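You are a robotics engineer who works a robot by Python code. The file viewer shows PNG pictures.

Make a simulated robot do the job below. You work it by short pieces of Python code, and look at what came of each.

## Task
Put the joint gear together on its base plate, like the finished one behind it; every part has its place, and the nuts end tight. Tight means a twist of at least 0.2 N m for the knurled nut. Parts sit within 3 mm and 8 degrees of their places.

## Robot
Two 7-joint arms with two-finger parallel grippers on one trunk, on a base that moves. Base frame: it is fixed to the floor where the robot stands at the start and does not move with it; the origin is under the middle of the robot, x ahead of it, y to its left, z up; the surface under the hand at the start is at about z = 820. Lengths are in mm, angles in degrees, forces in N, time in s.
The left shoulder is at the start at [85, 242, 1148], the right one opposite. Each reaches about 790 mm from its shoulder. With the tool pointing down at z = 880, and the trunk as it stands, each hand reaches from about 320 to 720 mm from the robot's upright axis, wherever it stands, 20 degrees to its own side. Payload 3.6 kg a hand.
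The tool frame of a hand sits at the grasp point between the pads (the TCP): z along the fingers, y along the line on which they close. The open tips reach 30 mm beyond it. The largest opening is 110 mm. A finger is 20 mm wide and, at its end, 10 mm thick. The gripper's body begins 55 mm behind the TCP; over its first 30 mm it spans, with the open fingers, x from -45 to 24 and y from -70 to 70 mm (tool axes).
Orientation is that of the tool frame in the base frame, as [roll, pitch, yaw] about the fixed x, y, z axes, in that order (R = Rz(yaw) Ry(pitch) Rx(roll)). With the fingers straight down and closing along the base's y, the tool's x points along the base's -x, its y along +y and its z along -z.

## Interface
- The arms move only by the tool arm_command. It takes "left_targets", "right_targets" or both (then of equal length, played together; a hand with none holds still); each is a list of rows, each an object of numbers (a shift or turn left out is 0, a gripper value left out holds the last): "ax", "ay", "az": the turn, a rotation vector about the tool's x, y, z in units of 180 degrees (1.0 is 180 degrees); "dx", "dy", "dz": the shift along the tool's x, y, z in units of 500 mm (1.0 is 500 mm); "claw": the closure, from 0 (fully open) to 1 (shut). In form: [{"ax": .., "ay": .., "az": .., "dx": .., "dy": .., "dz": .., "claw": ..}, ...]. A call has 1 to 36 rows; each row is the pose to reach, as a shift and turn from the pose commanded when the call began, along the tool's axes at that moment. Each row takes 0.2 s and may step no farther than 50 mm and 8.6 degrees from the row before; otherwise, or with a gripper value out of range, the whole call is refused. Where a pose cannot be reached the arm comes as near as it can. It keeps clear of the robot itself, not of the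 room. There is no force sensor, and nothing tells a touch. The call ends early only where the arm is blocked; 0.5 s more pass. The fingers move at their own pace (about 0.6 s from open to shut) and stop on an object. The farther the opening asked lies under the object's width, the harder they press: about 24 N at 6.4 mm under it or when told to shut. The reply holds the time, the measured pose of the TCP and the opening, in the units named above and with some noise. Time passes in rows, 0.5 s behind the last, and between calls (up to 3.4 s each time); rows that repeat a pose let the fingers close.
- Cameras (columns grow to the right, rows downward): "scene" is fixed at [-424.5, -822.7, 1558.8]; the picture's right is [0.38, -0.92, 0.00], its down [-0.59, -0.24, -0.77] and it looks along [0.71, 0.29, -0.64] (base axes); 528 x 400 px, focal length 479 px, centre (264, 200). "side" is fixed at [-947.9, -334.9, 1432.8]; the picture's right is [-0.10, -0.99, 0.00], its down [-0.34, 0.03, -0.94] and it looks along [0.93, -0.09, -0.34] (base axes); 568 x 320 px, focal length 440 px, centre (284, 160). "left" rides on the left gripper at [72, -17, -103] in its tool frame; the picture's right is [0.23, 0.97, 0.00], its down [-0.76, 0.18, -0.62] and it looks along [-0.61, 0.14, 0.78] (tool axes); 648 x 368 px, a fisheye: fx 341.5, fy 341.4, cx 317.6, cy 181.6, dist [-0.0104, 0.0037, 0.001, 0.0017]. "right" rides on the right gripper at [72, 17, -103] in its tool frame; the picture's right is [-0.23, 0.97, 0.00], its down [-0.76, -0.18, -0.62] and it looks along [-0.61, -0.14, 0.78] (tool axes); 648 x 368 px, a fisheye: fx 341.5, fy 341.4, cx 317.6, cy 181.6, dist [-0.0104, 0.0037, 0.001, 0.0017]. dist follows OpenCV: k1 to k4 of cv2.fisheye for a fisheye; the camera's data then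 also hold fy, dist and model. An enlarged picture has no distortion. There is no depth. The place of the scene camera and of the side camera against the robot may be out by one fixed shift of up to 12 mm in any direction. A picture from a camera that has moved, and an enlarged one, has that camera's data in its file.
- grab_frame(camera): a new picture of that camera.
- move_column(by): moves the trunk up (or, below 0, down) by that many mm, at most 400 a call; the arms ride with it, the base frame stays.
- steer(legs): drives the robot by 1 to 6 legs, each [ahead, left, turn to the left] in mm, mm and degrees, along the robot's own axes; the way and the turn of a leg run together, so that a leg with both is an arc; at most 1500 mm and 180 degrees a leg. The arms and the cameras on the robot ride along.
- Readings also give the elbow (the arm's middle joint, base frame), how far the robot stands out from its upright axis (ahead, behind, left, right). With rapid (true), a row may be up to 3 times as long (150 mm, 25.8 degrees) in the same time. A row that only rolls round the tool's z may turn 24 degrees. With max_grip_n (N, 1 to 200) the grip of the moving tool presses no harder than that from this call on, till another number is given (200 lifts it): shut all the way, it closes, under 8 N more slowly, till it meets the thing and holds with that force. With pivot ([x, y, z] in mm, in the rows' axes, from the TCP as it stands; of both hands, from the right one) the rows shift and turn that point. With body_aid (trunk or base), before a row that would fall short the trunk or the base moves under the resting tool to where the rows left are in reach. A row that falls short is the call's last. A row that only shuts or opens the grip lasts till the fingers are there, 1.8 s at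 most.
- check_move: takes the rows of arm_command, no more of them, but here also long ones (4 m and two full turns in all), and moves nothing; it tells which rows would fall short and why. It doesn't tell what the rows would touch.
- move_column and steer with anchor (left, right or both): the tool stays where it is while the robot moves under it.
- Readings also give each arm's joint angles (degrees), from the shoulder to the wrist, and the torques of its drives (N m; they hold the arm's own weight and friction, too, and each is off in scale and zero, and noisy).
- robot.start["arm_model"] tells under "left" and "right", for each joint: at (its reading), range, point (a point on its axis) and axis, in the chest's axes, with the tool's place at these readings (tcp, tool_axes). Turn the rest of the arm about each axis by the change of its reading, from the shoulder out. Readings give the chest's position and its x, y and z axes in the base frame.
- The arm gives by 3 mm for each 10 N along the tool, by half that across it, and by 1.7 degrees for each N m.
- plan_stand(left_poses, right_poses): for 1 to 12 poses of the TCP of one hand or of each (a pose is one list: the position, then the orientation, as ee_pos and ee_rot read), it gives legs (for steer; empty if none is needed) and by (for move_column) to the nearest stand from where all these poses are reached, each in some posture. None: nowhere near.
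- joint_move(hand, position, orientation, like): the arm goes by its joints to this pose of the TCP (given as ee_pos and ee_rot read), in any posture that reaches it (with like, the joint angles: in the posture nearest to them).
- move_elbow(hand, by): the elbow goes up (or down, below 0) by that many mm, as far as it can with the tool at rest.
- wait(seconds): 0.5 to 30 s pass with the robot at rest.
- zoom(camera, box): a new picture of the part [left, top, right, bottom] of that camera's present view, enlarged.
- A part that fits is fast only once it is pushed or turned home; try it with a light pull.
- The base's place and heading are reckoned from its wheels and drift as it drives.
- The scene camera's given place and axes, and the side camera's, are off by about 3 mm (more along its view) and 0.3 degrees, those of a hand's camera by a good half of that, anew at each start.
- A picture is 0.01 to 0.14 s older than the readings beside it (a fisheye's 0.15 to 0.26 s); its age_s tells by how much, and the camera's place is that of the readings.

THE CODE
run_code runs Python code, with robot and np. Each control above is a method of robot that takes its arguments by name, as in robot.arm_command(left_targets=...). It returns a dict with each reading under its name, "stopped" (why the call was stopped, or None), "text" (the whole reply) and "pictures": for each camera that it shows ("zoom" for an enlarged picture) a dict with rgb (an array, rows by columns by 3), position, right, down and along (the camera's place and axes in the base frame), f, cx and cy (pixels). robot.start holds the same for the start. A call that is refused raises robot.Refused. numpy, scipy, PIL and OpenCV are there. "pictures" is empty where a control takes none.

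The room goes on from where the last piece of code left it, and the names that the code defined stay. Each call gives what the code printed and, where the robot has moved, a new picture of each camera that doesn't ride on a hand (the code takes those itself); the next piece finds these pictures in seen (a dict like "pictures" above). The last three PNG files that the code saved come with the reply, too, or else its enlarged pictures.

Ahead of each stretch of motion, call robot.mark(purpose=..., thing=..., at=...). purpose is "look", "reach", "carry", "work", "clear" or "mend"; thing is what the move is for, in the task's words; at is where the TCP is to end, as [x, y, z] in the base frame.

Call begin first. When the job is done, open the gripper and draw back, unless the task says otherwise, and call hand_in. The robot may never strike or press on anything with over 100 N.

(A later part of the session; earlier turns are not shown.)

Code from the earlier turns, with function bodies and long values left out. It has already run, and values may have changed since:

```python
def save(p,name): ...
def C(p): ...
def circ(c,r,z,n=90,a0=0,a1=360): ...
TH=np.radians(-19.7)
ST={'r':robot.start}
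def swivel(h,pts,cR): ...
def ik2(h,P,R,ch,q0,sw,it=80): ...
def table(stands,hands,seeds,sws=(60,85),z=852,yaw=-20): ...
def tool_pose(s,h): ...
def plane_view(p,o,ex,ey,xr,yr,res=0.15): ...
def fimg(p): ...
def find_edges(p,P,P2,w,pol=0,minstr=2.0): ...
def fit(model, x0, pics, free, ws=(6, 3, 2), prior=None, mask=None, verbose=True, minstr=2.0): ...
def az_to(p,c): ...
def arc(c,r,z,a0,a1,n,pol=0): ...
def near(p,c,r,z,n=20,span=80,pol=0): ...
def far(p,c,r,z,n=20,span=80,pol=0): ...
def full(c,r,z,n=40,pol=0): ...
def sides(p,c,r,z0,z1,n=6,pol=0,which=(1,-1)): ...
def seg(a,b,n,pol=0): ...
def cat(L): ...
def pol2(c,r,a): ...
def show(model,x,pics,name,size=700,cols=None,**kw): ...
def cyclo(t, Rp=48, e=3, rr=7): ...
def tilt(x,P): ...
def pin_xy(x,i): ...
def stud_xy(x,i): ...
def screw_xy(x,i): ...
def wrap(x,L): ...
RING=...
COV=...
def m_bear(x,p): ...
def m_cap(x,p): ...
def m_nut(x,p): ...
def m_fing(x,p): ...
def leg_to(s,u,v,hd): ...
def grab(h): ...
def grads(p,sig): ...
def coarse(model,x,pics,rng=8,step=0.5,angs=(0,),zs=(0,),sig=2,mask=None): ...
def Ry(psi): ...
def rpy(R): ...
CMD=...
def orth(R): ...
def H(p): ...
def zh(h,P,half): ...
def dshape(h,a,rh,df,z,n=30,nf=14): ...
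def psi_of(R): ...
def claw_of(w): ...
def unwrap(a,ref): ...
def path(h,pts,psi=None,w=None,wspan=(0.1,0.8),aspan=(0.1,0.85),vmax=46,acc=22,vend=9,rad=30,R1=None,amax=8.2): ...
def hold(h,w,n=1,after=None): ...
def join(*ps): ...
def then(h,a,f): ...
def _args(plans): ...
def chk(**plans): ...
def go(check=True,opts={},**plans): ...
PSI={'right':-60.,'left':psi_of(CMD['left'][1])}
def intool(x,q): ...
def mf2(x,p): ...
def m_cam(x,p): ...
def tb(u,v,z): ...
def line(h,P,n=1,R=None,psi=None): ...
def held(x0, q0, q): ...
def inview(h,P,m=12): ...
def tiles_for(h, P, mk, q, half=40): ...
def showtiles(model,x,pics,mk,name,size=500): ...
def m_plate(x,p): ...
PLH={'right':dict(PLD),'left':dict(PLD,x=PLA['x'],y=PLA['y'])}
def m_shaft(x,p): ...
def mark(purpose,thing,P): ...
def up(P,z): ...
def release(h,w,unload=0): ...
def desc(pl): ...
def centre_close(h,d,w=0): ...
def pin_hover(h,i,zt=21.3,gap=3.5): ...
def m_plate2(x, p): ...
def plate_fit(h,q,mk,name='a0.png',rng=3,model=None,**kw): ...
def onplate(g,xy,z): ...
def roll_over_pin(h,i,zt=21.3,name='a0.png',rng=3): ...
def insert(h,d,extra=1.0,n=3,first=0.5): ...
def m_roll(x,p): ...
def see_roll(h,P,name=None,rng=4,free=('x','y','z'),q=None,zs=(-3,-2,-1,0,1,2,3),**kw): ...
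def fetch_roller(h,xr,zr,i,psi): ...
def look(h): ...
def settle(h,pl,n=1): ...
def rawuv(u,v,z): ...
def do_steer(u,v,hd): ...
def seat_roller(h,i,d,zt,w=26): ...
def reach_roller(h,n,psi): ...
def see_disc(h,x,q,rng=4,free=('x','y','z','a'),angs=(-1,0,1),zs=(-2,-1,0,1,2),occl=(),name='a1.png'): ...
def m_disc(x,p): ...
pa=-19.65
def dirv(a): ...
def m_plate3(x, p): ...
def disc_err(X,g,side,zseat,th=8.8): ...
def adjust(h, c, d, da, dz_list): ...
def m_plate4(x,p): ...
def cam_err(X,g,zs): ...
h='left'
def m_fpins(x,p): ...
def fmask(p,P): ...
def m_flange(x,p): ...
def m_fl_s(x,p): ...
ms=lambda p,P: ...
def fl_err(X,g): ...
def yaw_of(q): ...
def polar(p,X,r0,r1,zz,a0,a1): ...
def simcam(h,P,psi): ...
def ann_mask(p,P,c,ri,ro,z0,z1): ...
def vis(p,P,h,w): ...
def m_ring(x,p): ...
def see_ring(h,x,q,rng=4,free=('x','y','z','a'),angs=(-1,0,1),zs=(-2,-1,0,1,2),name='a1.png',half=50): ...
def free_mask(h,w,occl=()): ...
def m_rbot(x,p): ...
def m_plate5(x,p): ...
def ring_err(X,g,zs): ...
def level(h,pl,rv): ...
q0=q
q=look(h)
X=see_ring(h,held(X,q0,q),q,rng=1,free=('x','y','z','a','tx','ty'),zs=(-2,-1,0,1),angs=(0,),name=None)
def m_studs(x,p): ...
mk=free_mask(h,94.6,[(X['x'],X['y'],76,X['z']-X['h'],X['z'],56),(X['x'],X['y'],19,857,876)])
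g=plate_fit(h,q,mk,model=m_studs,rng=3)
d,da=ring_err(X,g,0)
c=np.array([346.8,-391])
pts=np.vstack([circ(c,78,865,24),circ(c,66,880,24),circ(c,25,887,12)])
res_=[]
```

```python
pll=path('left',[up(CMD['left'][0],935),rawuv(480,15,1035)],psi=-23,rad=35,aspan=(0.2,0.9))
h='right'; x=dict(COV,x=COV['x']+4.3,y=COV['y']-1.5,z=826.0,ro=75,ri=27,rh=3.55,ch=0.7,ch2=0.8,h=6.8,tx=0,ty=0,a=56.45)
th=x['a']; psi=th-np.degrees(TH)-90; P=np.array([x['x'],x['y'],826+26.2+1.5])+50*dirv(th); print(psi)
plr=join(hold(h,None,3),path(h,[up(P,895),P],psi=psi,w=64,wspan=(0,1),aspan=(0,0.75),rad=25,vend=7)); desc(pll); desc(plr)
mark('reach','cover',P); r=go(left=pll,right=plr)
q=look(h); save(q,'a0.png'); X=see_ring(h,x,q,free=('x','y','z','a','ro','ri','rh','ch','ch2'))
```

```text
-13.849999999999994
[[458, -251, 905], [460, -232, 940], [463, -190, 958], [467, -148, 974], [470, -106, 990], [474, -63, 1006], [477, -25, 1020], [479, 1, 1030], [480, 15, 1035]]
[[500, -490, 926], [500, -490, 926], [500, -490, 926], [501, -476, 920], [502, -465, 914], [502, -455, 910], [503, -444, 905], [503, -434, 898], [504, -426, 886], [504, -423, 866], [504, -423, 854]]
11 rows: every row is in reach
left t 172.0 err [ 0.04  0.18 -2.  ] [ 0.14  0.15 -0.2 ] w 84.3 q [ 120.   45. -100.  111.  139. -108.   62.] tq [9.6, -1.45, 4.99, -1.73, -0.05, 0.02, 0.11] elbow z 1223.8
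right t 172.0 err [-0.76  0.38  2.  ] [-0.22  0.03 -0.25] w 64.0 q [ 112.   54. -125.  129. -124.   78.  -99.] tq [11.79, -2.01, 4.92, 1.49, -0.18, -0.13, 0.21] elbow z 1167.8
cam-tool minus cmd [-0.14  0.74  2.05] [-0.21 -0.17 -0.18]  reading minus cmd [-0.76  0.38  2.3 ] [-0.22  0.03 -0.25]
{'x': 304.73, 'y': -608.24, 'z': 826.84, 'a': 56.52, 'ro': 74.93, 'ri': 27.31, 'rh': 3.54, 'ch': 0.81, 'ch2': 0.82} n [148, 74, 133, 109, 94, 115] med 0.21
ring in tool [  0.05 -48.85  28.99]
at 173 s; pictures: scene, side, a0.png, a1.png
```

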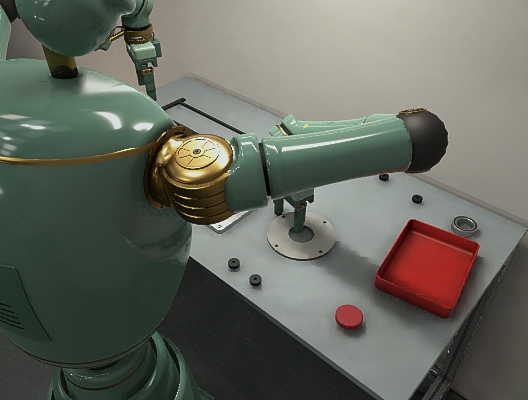

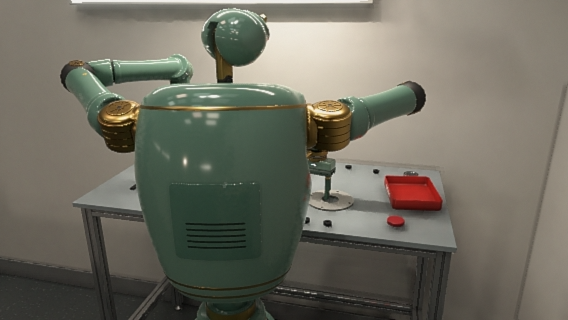

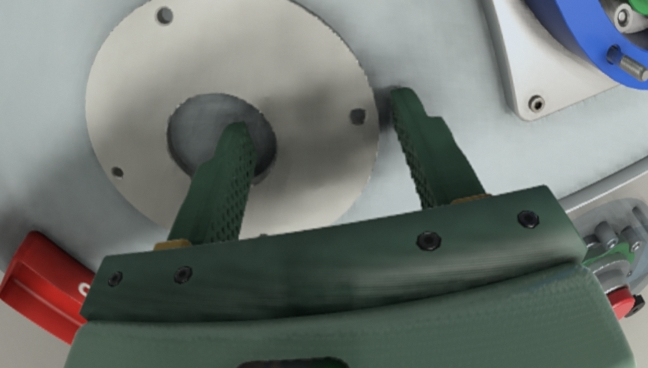

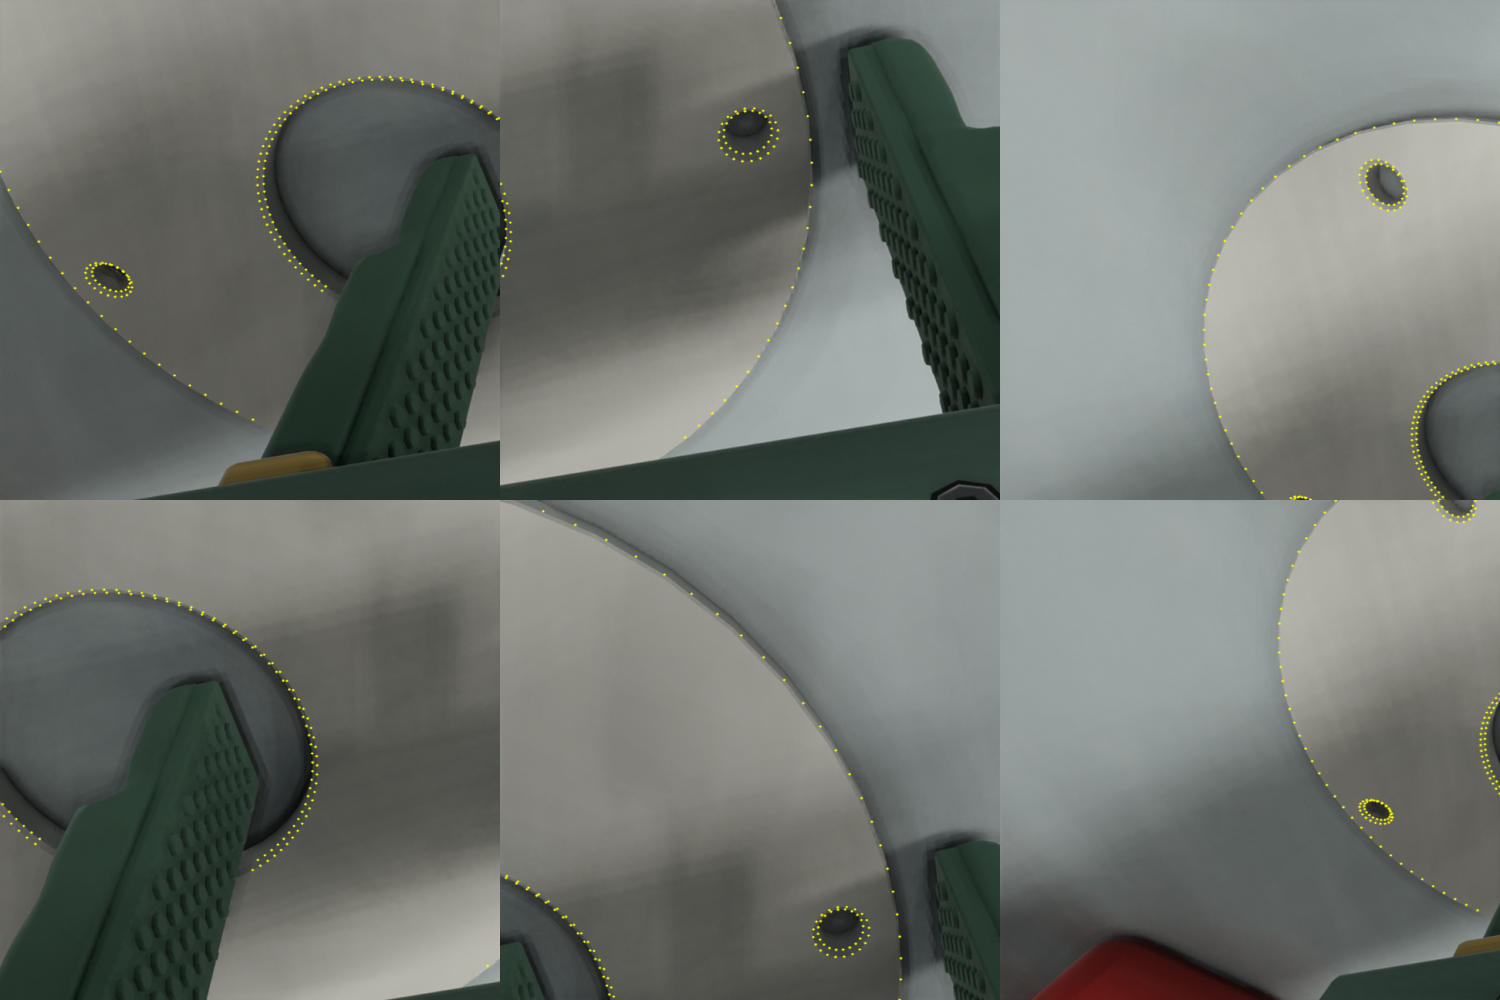

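```python
dd=intool(X,q); r=go(check=False,right=centre_close(h,[dd[0],dd[1]+50.2,dd[2]-25.9]))
mark('carry','cover',[346.5+50*np.cos(np.radians(pa+45)),-392+50*np.sin(np.radians(pa+45)),906.5])
r=go(right=line(h,CMD[h][0]+[0,0,12],2))
q=look(h); P=q['tp']+q['tR']@[0,-50.2,26]; X=see_ring(h,dict(X,x=P[0],y=P[1],z=P[2]),q,rng=2,free=('x','y','z','a','tx','ty'),zs=(-3,-2,-1,0,1),angs=(-1,0,1))
mk=free_mask(h,50)
def m_cbot(x,p): return wrap(x,[far(p,(x['x'],x['y']),x['ri'],x['z']-x['h']+0.8,60,70)])
y=fit(m_cbot,dict(X),ST['TP'],['h'],ws=(6,3),mask=mk)
```

```text
right t 173.6 err [-0.27 -0.18  0.89] [-0.31  0.08  0.15] w 49.0 q [ 111.   54. -125.  128. -124.   78.  -99.] tq [11.24, -1.62, 4.01, 1.39, 0.03, 0.15, 0.14] elbow z 1164.9
2 rows: every row is in reach
right t 174.4 err [0.33 0.12 0.29] [ 0.08 -0.06  0.15] w 49.0 q [ 113.   55. -124.  129. -122.   79. -100.] tq [12.51, -2.29, 5.49, 1.2, -0.03, 0.06, 0.13] elbow z 1172.6
cam-tool minus cmd [0.75 0.52 0.56] [ 0.1  -0.18  0.12]  reading minus cmd [0.43 0.02 0.19] [ 0.08 -0.06  0.15]
{'x': 305.76, 'y': -608.54, 'z': 837.45, 'a': 57.02, 'tx': 0.2, 'ty': -0.19} n [154, 121, 53, 82, 76, 118] med 0.26
ring in tool [  0.02 -50.31  25.56]
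{'h': 7.05} n [30, 17, 0, 18, 0, 5] med 0.11
at 175 s; pictures: scene, side, a1.png
```

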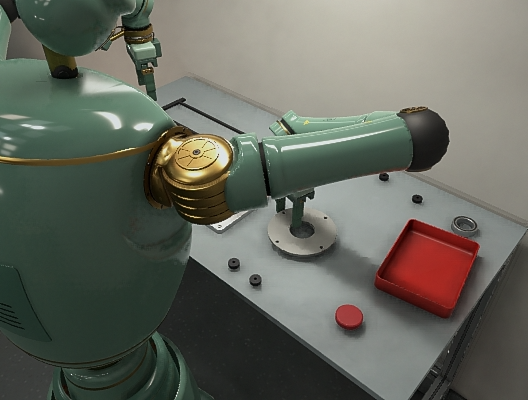

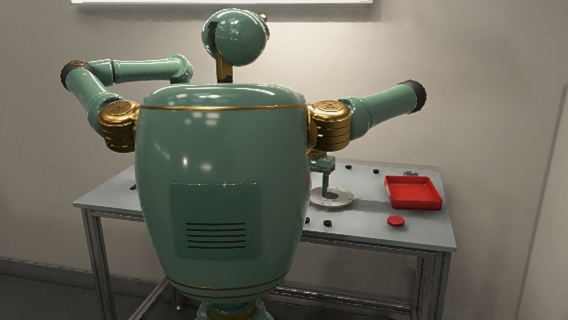

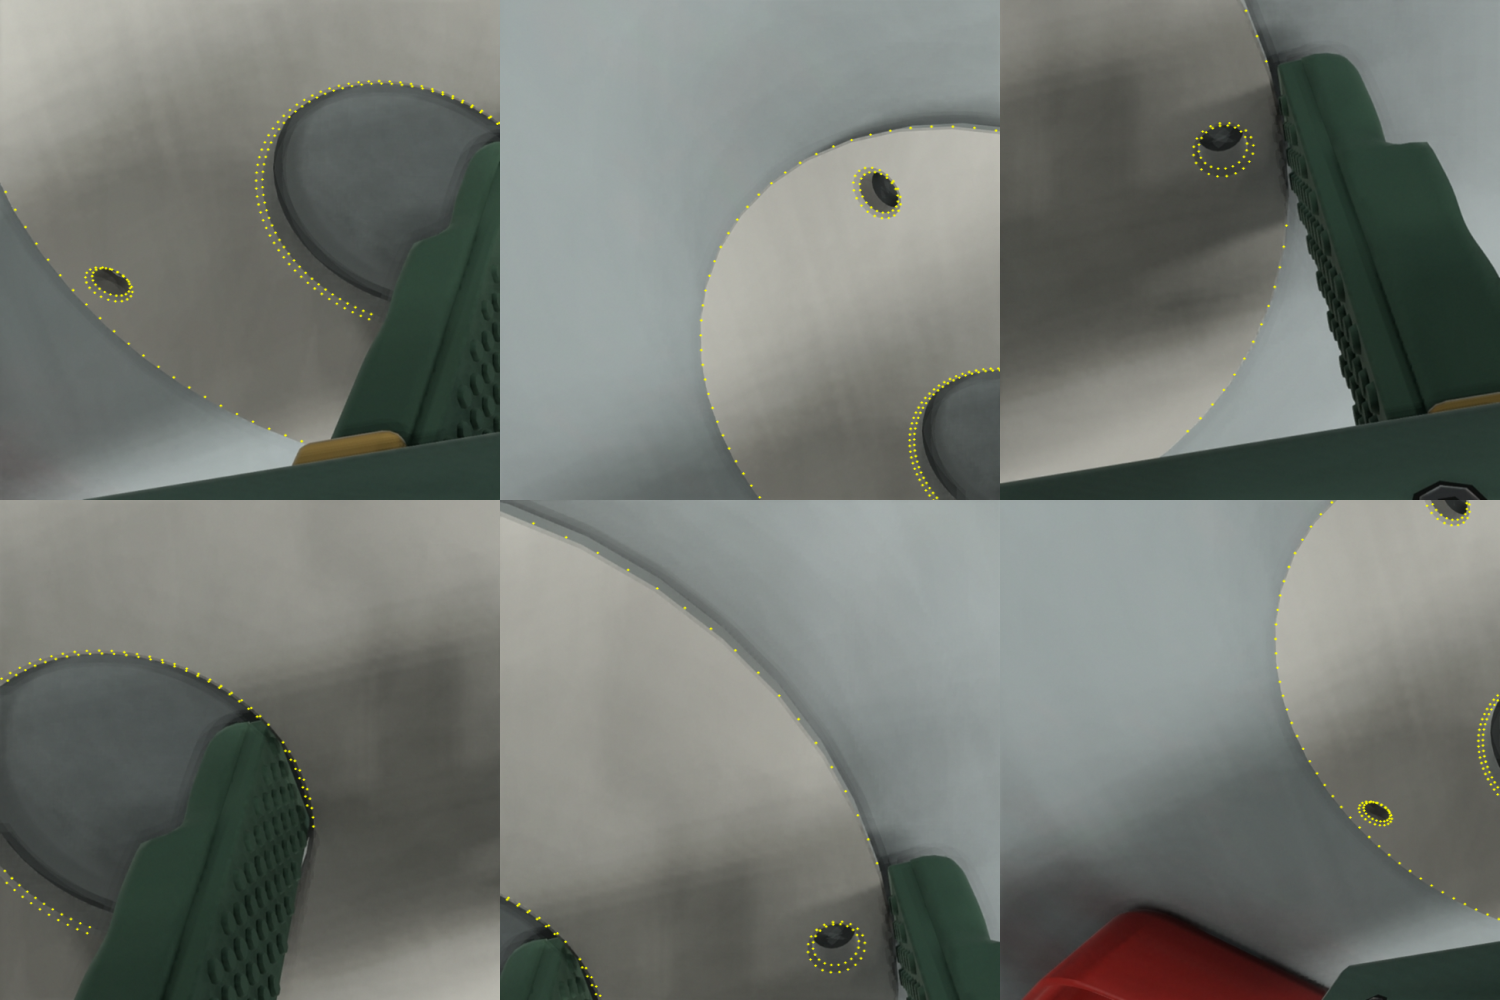

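```python
X['h']=7.05
print(X); print(CMD['right'][0], PSI); print({k:v for k,v in ST['r'].items() if k not in('pictures','text')})
print(PLH)
```

```text
{'x': np.float64(305.76277065202027), 'y': np.float64(-608.5419251821138), 'z': np.float64(837.4548464691487), 'ro': np.float64(74.92870363784205), 'ri': np.float64(27.305599610442393), 'h': 7.05, 'Rs': 66, 'a': np.float64(57.02045551367451), 'rh': np.float64(3.536829698781113), 'ch': np.float64(0.8061982549575852), 'ch2': np.float64(0.8197954347232893), 'tx': np.float64(0.19701851545184268), 'ty': np.float64(-0.1900684050226455)}
[ 332.67 -567.12  862.61] {'right': np.float64(-13.849999999999994), 'left': -23}
{'stopped': None, 'clock': 174.9, 'left_ee_pos': [457.1, -147.7, 1032.9], 'left_ee_rot': [-180.0, -0.2, 137.1], 'left_gripper_width': 84.3, 'left_joint angles': [120.4, 44.7, -100.2, 110.6, 139.1, -108.1, 62.0], 'left_joint torques': [9.42, -1.08, 5.26, -1.78, 0.02, -0.02, 0.09], 'left_elbow': [332.9, 109.2, 1223.8], 'right_ee_pos': [333.1, -567.1, 862.8], 'right_ee_rot': [179.9, 0.0, 146.6], 'right_gripper_width': 49.0, 'right_joint angles': [112.7, 54.6, -124.2, 128.9, -122.5, 78.9, -100.5], 'right_joint torques': [12.42, -2.8, 5.44, 1.35, -0.08, 0.03, 0.17], 'right_elbow': [209.2, -802.1, 1172.6], 'trunk travel left (down, up)': [-263.0, 500.0], 'robot x, y, heading': [-23.7, -292.6, -5.8], 'stands out': [520.0, 320.0, 507.0, 554.0], 'chest position': [42.0, -300.0, 1149.2], 'chest axes': [[0.9778, -0.1007, -0.184], [0.1025, 0.9947, 0.0001], [0.183, -0.019, 0.9829]]}
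{'right': {'x': np.float64(345.768942424632), 'y': np.float64(-392.9637629760953), 'z': np.float64(830.2360672049999), 'a': np.float64(-19.59182421869327), 'Rp': 48, 'Rs': 66, 'Rc': 104.65, 'rpin': np.float64(2.974922546486223), 'hp': np.float64(16.152183835001534), 'rst': np.float64(2.8653053087298495), 'hs': 45.9, 'rsc': np.float64(4.142786763789289), 'hsc': np.float64(2.3915184431856353), 'tx': np.float64(0.20753488665222602), 'ty': np.float64(0.05326980352862694), 'rtip': np.float64(1.9688436251195447), 'cp': 0.7}, 'left': {'x': np.float64(346.63503044198995), 'y': np.float64(-390.4653974644862), 'z': np.float64(831.3131742627537), 'a': np.float64(-19.560007430221923), 'Rp': 48, 'Rs': 66, 'Rc': 104.65, 'rpin': np.float64(2.974922546486223), 'hp': np.float64(16.152183835001534), 'rst': np.float64(2.8653053087298495), 'hs': 45.9, 'rsc': np.float64(4.142786763789289), 'hsc': np.float64(2.3915184431856353), 'tx': np.float64(0.20753488665222602), 'ty': np.float64(0.05326980352862694), 'rtip': np.float64(1.9688436251195447), 'cp': 0.7}}
at 175 s; pictures: none, as the robot has not moved
```

```python
h='right'
Xq=dict(X); qq=q
it=intool(X,q); g0=PLH[h]
da=((g0['a']+45)-X['a']+45)%90-45; psi=PSI[h]+da
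C=np.array([346.2,-392.4,830.5+45.9+4+7.05])
P=C-Ry(psi)@it; P[2]-=0.5
print(it,da,psi,P)
P0=CMD[h][0]
pl=path(h,[up(P0+0.08*(P-P0),P[2]+9),up(P,P[2]+9),P],psi=psi,aspan=(0.2,0.8),rad=30,vmax=40)
desc(pl); print([round(p[0][2]) for p in pl['poses']], [round(np.linalg.norm((p[0]+p[1]@it-C)[:2])) for p in pl['poses']])
chk(right=pl)
```

```text
[  0.02 -50.31  25.56] -31.61227973236778 -45.462279732367776 [ 391.87 -371.28  912.51]
[[504, -416, 884], [503, -396, 917], [501, -360, 922], [500, -328, 922], [498, -294, 922], [496, -256, 922], [495, -228, 921], [494, -217, 913]]
[884, 917, 922, 922, 922, 922, 921, 913] [215, 195, 155, 119, 81, 38, 10, 0]
8 rows: every row is in reach
at 175 s; pictures: scene, side
```

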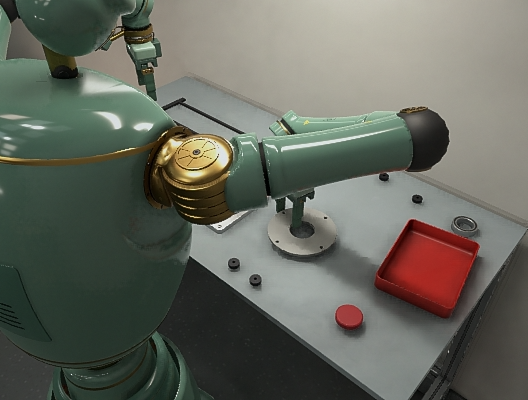

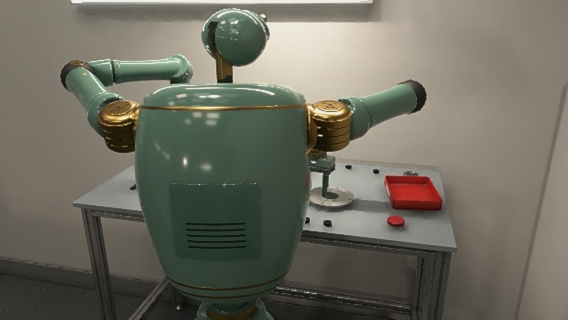

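```python
mark('carry','cover',P-[0,0,7])
r=go(check=False,right=pl)
q2=look(h); save(q2,'a0.png')
ql=look('left'); zl=zh('left',np.array([346.5,-391.5,872]),95); save(zl,'a2.png')
X2=held(X,q,q2); X2=see_ring(h,X2,q2,rng=2,free=('x','y','z','a','tx','ty'),zs=(-1,0,1))
```

```text
right t 177.0 err [ 0.33 -0.02  1.39] [ 0.09  0.04 -0.14] w 49.0 q [ 108.   18. -106.  108. -113.   88.  -58.] tq [15.6, -0.51, 6.84, 0.3, -0.06, -0.09, 0.14] elbow z 1182.3
cam-tool minus cmd [1.74 2.35 0.19] [ 0.01 -0.04 -0.01]  reading minus cmd [1.23 1.18 1.69] [ 0.09  0.04 -0.04]
cam-tool minus cmd [0.96 1.15 0.35] [ 0.17  0.13 -0.22]  reading minus cmd [ 1.34  1.18 -1.7 ] [ 0.14  0.15 -0.2 ]
{'x': 348.04, 'y': -390.24, 'z': 887.0, 'a': 25.42, 'tx': 0.03, 'ty': -0.18} n [170, 131, 50, 84, 72, 133] med 0.23
ring in tool [ -0.2  -50.32  25.67]
at 177 s; pictures: scene, side, a0.png, a2.png, a1.png
```

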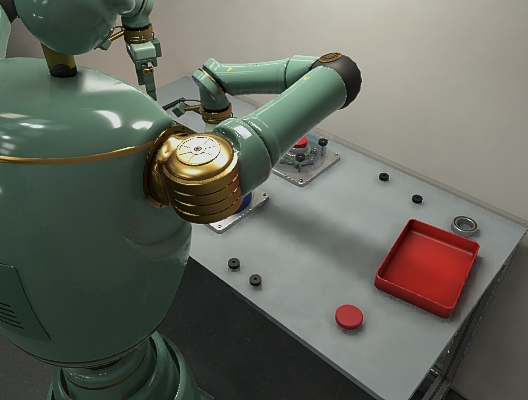

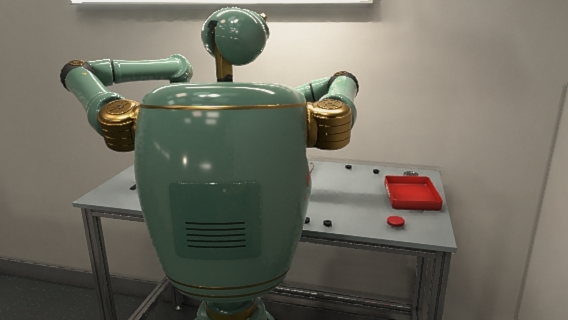

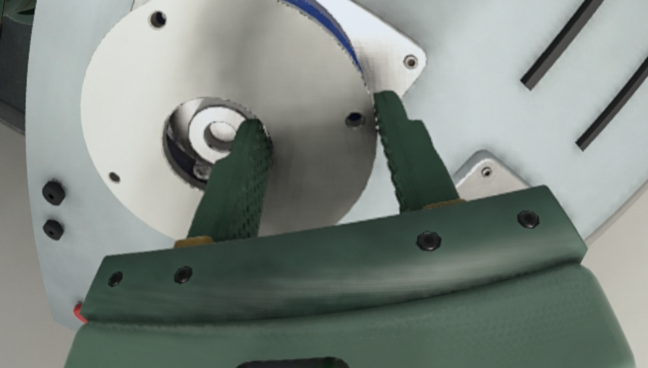

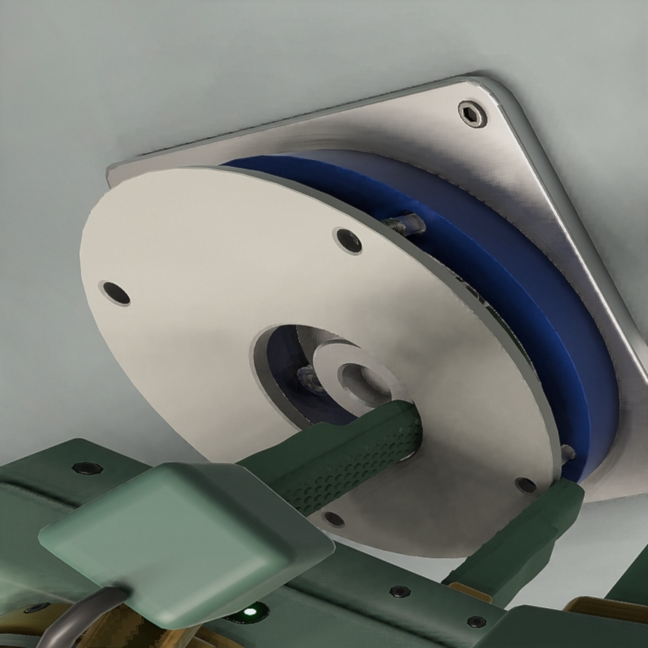

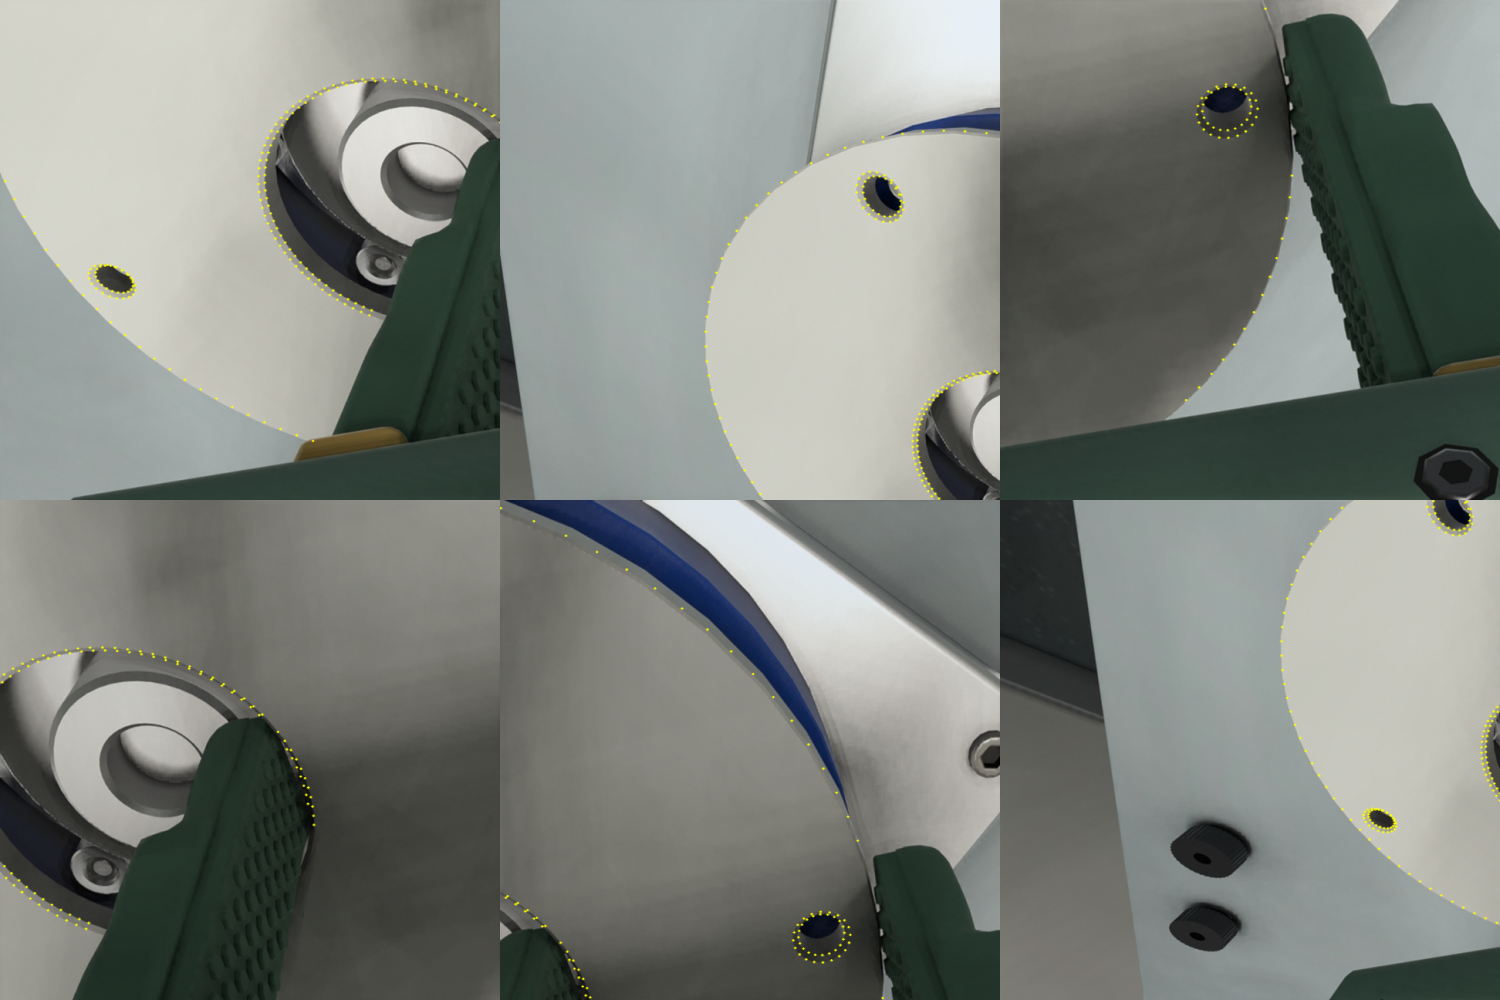

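```python
print(RING)
def m_asm(x,p):
    c=(x['x'],x['y']); z=x['z']; L=[]
    for i in range(4):
        s=stud_xy(x,i); L+=[sides(p,s,x['rst'],z+28.5,z+32.5,8),sides(p,s,2.98,z+35,z+43,8),far(p,s,2.95,z+x['hs']-1.2,10,70)]
        s=screw_xy(x,i); L+=[near(p,s,x['rsc'],z,20,80),far(p,s,x['rsc'],z+x['hsc'],20,80)]
    hc=(x['x']+x['hx'],x['y']+x['hy']); zt=z+x['zh']
    L+=[full(hc,17.83,zt-1.15,48),near(p,hc,17.83-1.15,zt,24,110),full(hc,8.21,zt-1.0,24),far(p,hc,9.21,zt,16,110)]
    rc=(x['x']+x['rx'],x['y']+x['ry'])
    L+=[near(p,rc,x['rro'],z+27-0.9,60,88),near(p,rc,x['rro'],z+0.9,60,88)]
    return wrap(x,L)
def asm_fit(h,q,Xc,name):
    g=dict(PLH[h],tx=0,ty=0,hx=0,hy=0,rx=0,ry=0,zh=44.9,rro=75.0)
    g['x']=Xc['x']-0.5; g['y']=Xc['y']-0.5
    mk0=free_mask(h,ST['r'][h+'_gripper_width'],[(Xc['x'],Xc['y'],76,Xc['z']-Xc['h'],Xc['z'],26.5),(g['x'],g['y'],73.5,g['z']+1,g['z']+26)])
    TP=tiles_for(h,m_asm(g,q)[0],mk0,q,half=35)
    g=coarse(m_asm,g,TP,3,0.25,zs=(-2,-1,0,1,2),sig=3,mask=mk0)
    g=fit(m_asm,g,TP,['x','y','z'],ws=(8,4),mask=mk0,verbose=False)
    g=fit(m_asm,g,TP,['x','y','z','a','hx','hy','rx','ry'],ws=(4,3),mask=mk0,prior={'hx':(0,0.1),'hy':(0,0.1),'rx':(0,0.1),'ry':(0,0.1),'a':(-19.62,0.05)})
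    showtiles(m_asm,g,TP,mk0,name,400); return g
g=asm_fit('right',q2,X2,'a0.png')
print(ring_err(X2,g,45.9))
```

```text
{'x': np.float64(654.694503541584), 'y': np.float64(-111.25798456643416), 'z': np.float64(853.4079426410173), 'ro': np.float64(74.221198471184), 'ri': np.float64(56.753074544095846), 'h': np.float64(26.452125977600154), 'Rs': 66, 'a': np.float64(32.24778792782883), 'rh': np.float64(3.3551497479656693), 'tx': np.float64(-0.027990094146709662), 'ty': np.float64(0.17941717259484133)}
{'x': 347.31, 'y': -389.77, 'z': 830.27, 'a': -19.87, 'hx': 0.73, 'hy': 0.04, 'rx': 0.13, 'ry': -0.01} n [65, 55, 28] med 0.2
seat minus ring [-0.75  0.46 -3.78] turn -0.28894506742435055 tilt 0.030446309928920258 -0.18137497991237272
(array([-0.75,  0.46, -3.78]), np.float64(-0.28894506742435055))
at 177 s; pictures: a0.png
```

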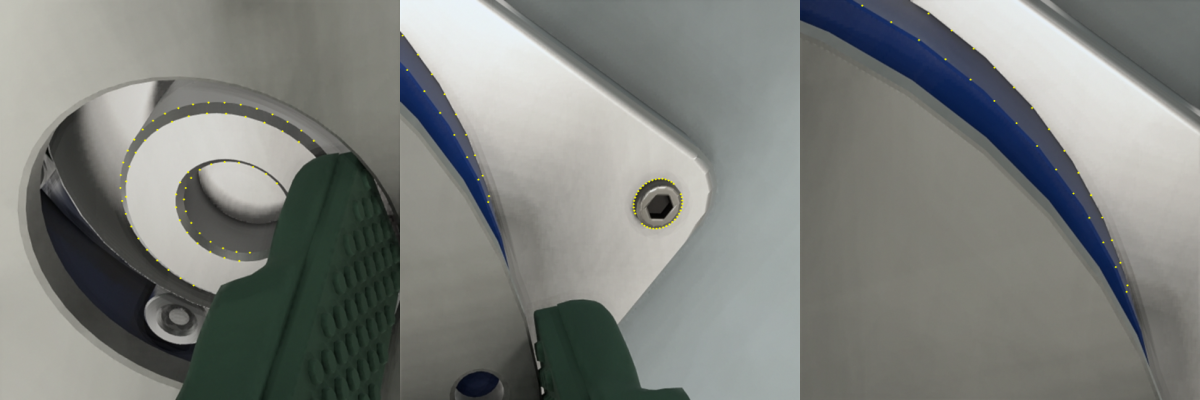

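```python
gr=dict(g)
def box_mask_other(h2):
    # the other hand's fingers and body as occluders
    p_,R_=tool_pose(ST['r'],h2); w=ST['r'][h2+'_gripper_width']; m0=free_mask(h2,w)
    def m(p,P):
        pp=dict(p,tp=p_,tR=R_); ok=m0(pp,P)
        o=(p['position']-p_)@R_; Q=(P-p_)@R_; d=Q-o
        for lo,hi in [([40,-15,-135],[100,50,-85]),([-50,-75,-160],[30,75,-54]),([-13,-w/2-18,-60],[13,-w/2+3,33]),([-13,w/2-3,-60],[13,w/2+18,33])]:
            t1=(np.array(lo)-o)/d; t2=(np.array(hi)-o)/d; tn=np.minimum(t1,t2).max(1); tf=np.maximum(t1,t2).min(1); ok&=~((tn<tf)&(tn<0.995)&(tf>0))
        return ok
    return m
mo=box_mask_other('right'); ml=free_mask('left',85)
mk=lambda p,P: mo(p,P)&ml(p,P)
def m_ringN(x,p):
    c=(x['x'],x['y']);z=x['z'];ch=x['ch']
    L=[full(c,x['ro'],z-ch,120),near(p,c,x['ro']-ch,z,50,80),near(p,c,x['ro'],z-x['h']+ch,50,80),far(p,c,x['ri'],z-ch,40),full(c,x['ri']+ch,z,80),far(p,c,x['ri'],z-x['h']+ch,30,50)]
    for i in range(4):
        q_=pol2(c,x['Rs'],x['a']+90*i); L+=[far(p,q_,x['rh'],z-x['ch2'],12),full(q_,x['rh']+x['ch2'],z,20)]
    return wrap(x,L)
TP=tiles_for('left',m_ringN(X2,ql)[0],mk,ql,half=25)
XL=coarse(m_ringN,X2,TP,3,0.25,zs=(-2,-1,0,1,2),sig=3,mask=mk)
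XL=fit(m_ringN,XL,TP,['x','y','z'],ws=(8,4),mask=mk,minstr=1,verbose=False)
XL=fit(m_ringN,XL,TP,['x','y','z','a','tx','ty'],ws=(4,3),mask=mk,minstr=1)
showtiles(m_ringN,XL,TP,mk,'a1.png',450)
gl=dict(PLH['left'],tx=0,ty=0,hx=0,hy=0,rx=0,ry=0,zh=44.9,rro=74.9); gl['x']=XL['x']-0.5; gl['y']=XL['y']; gl['z']=XL['z']-56.7
m0=free_mask('left',85,[(XL['x'],XL['y'],75.5,XL['z']-XL['h'],XL['z'],26.5),(gl['x'],gl['y'],73.5,gl['z']+1,gl['z']+26)])
mk2=lambda p,P: mo(p,P)&m0(p,P)
TP2=tiles_for('left',m_asm(gl,ql)[0],mk2,ql,half=20)
gl=coarse(m_asm,gl,TP2,3,0.25,zs=(-2,-1,0,1,2),sig=3,mask=mk2)
gl=fit(m_asm,gl,TP2,['x','y','z'],ws=(8,4),mask=mk2,verbose=False)
gl=fit(m_asm,gl,TP2,['x','y','z','a','hx','hy','rx','ry','rro'],ws=(4,3),mask=mk2,prior={'hx':(0,0.1),'hy':(0,0.1),'rx':(0,0.1),'ry':(0,0.1),'a':(-19.58,0.05)})
showtiles(m_asm,gl,TP2,mk2,'a0.png',450)
print(ring_err(XL,gl,45.9))
```

```text
{'x': 347.93, 'y': -390.84, 'z': 889.42, 'a': 25.39, 'tx': 0.15, 'ty': -0.22} n [164, 85, 180] med 0.56
{'x': 347.46, 'y': -390.56, 'z': 832.71, 'a': -19.64, 'hx': 0.41, 'hy': 0.77, 'rx': -0.1, 'ry': 0.08, 'rro': 75.03} n [87, 119, 60, 46] med 0.37
seat minus ring [-0.49  0.26 -3.76] turn -0.027598347045852734 tilt 0.1455099629476947 -0.2157608020059883
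(array([-0.49,  0.26, -3.76]), np.float64(-0.027598347045852734))
at 177 s; pictures: a1.png, a0.png
```

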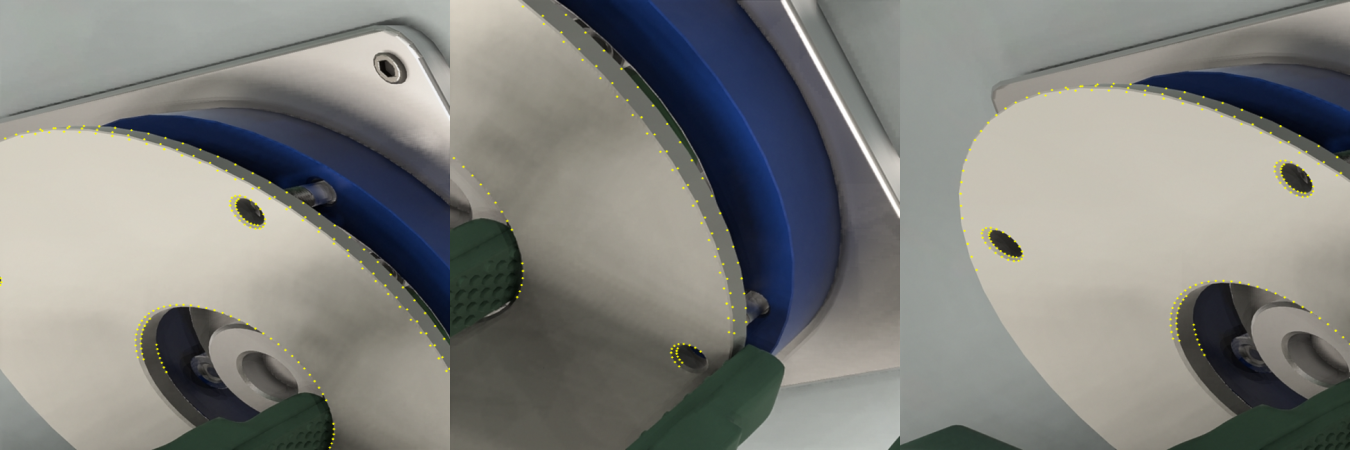

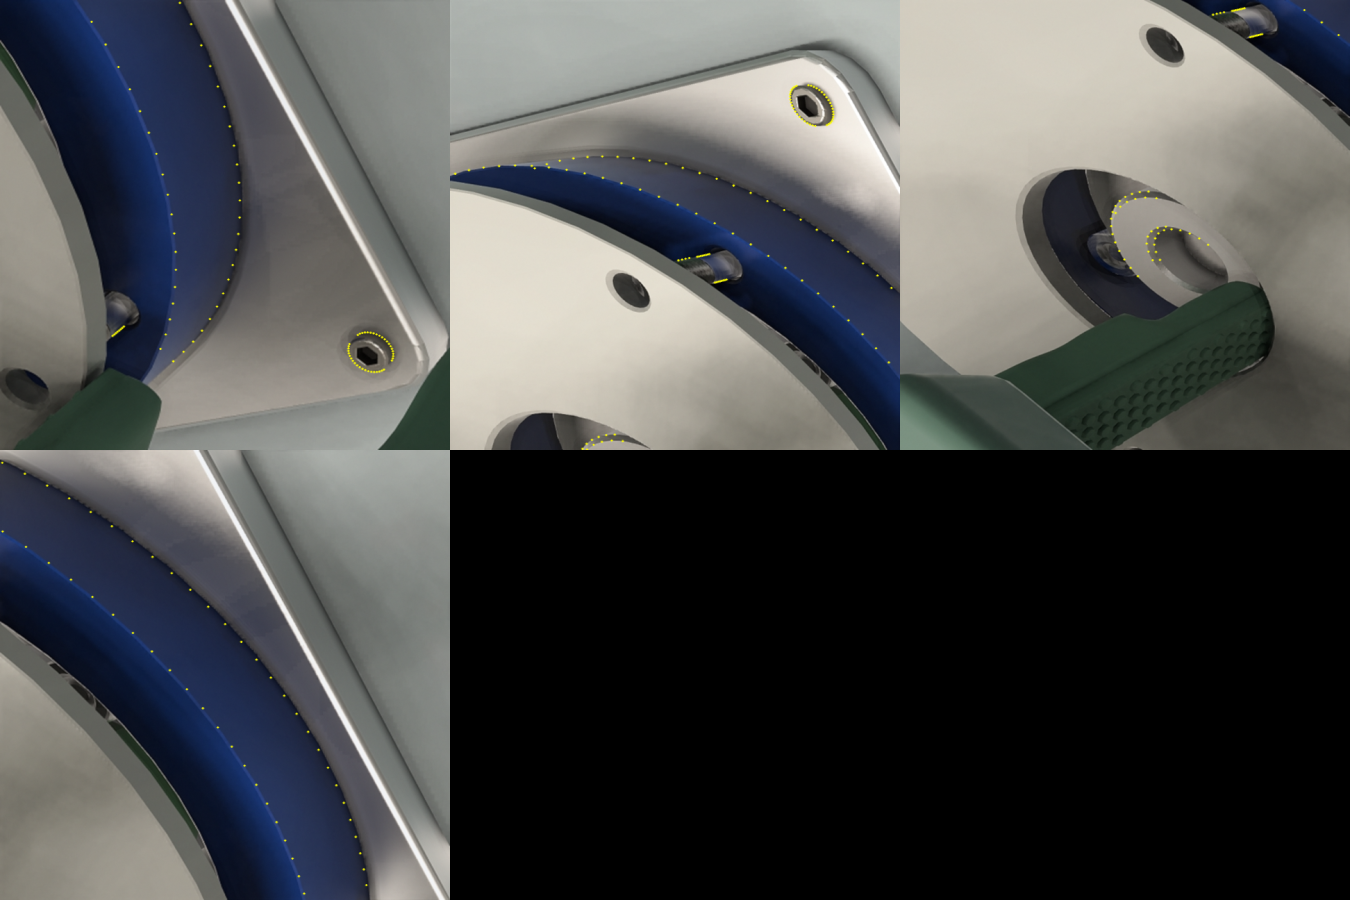

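```python
c=np.array([X2['x'],X2['y'],0])-np.array([*q2['tp'][:2],0])
pl=adjust(h,c,[-0.6,0.35],-0.08,[-1.5,-4.5,-7.0])
r=go(right=pl)
q3=look(h); save(q3,'a0.png')
X3=held(X2,q2,q3); X3=see_ring(h,X3,q3,rng=1.5,free=('x','y','z','a','tx','ty'),zs=(-2,-1,0,1),name=None)
g3=asm_fit('right',q3,X3,'a1.png'); print(ring_err(X3,g3,45.9))
ql=look('left'); zl=zh('left',np.array([346.5,-391.5,872]),95); save(zl,'a2.png')
```

```text
3 rows: every row is in reach
right t 178.4 err [ 0.8  -0.11  1.59] [0.09 0.04 0.04] w 49.0 q [ 107.   18. -107.  108. -114.   88.  -57.] tq [15.67, -0.55, 6.6, 0.48, -0.05, -0.06, 0.16] elbow z 1174.7
cam-tool minus cmd [1.42 0.07 0.2 ] [ 0.07 -0.01  0.04]  reading minus cmd [ 0.8  -0.11  1.69] [0.09 0.04 0.04]
{'x': 347.11, 'y': -392.18, 'z': 879.97, 'a': 25.38, 'tx': 0.1, 'ty': -0.15} n [171, 133, 52, 84, 71, 134] med 0.2
ring in tool [ -0.19 -50.34  25.71]
{'x': 347.31, 'y': -391.26, 'z': 830.26, 'a': -19.9, 'hx': 0.72, 'hy': -0.01, 'rx': 0.12, 'ry': 0.04} n [56, 47, 28] med 0.2
seat minus ring [0.19 0.9  3.24] turn -0.2777148240691787 tilt 0.09571900550863788 -0.15211674489925822
(array([0.19, 0.9 , 3.24]), np.float64(-0.2777148240691787))
cam-tool minus cmd [1.07 1.25 0.25] [ 0.17  0.12 -0.22]  reading minus cmd [ 1.34  1.28 -1.7 ] [ 0.14  0.15 -0.2 ]
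at 179 s; pictures: scene, side, a0.png, a1.png, a2.png
```

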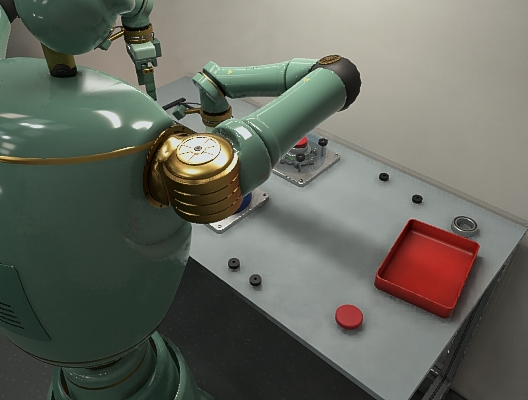

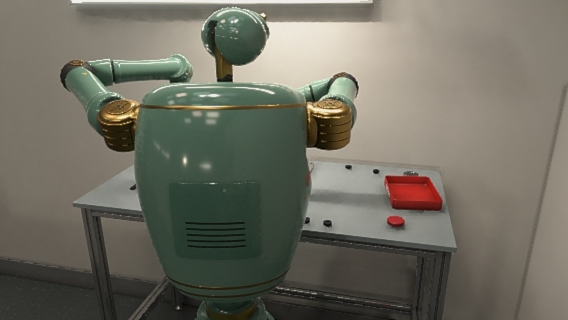

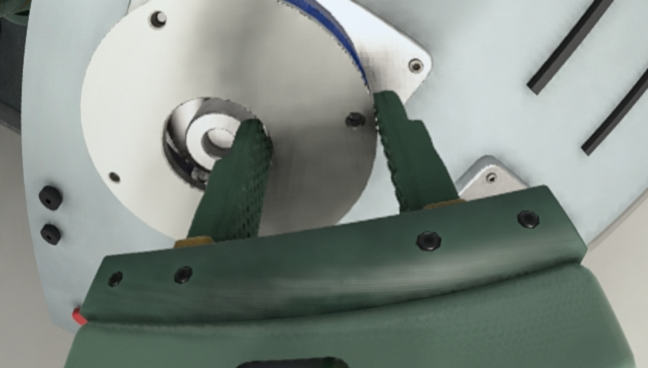

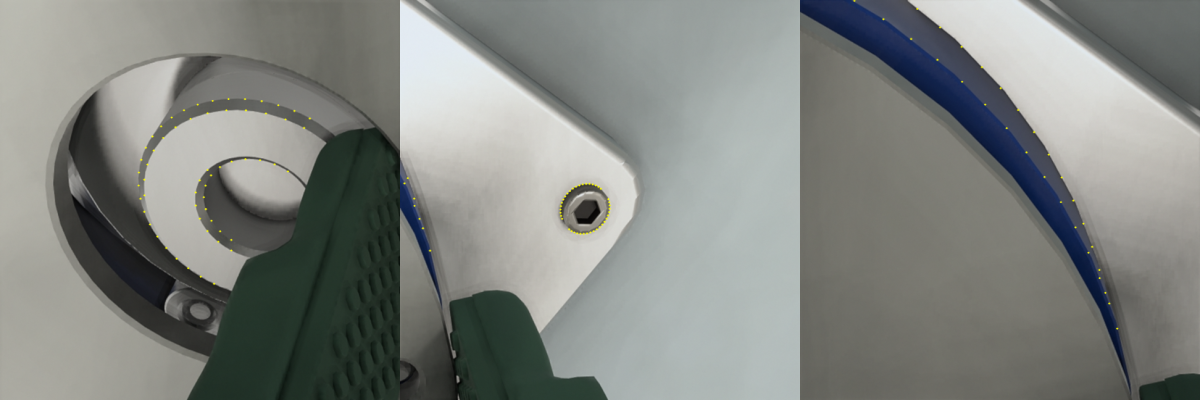

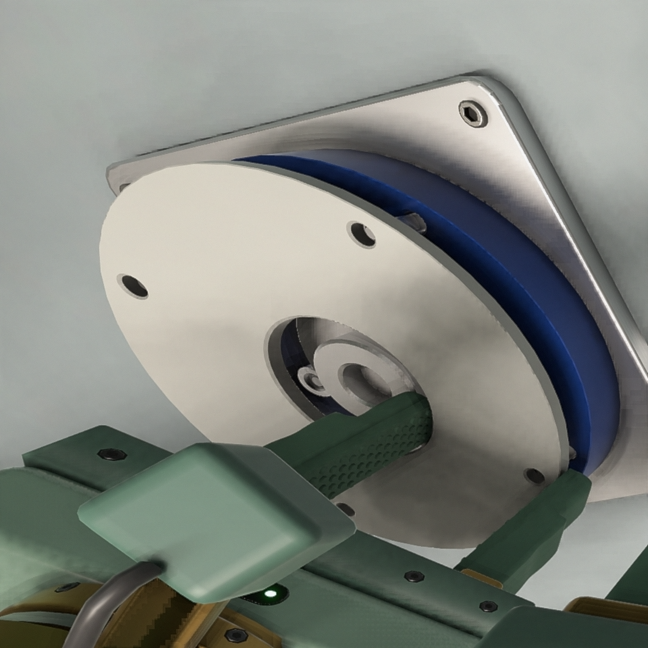

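```python
mark('clear','cover',CMD[h][0])
r=go(right=hold(h,58,2))
q4=look(h); save(q4,'a0.png')
ql=look('left'); zl=zh('left',np.array([346.5,-391.5,865]),95); save(zl,'a2.png')
```

```text
2 rows: every row is in reach
right t 179.6 err [ 0.5  -0.51  1.19] [0.09 0.04 0.04] w 57.9 q [ 107.   18. -107.  108. -114.   88.  -57.] tq [15.36, -1.48, 5.99, 0.0, -0.08, -0.08, 0.17] elbow z 1176.2
cam-tool minus cmd [ 1.04 -0.34 -0.31] [0.07 0.03 0.04]  reading minus cmd [ 0.5  -0.51  1.19] [0.05 0.13 0.04]
cam-tool minus cmd [0.88 1.24 0.36] [ 0.17  0.12 -0.22]  reading minus cmd [ 1.24  1.28 -1.7 ] [ 0.14  0.15 -0.2 ]
at 180 s; pictures: scene, side, a0.png, a2.png
```

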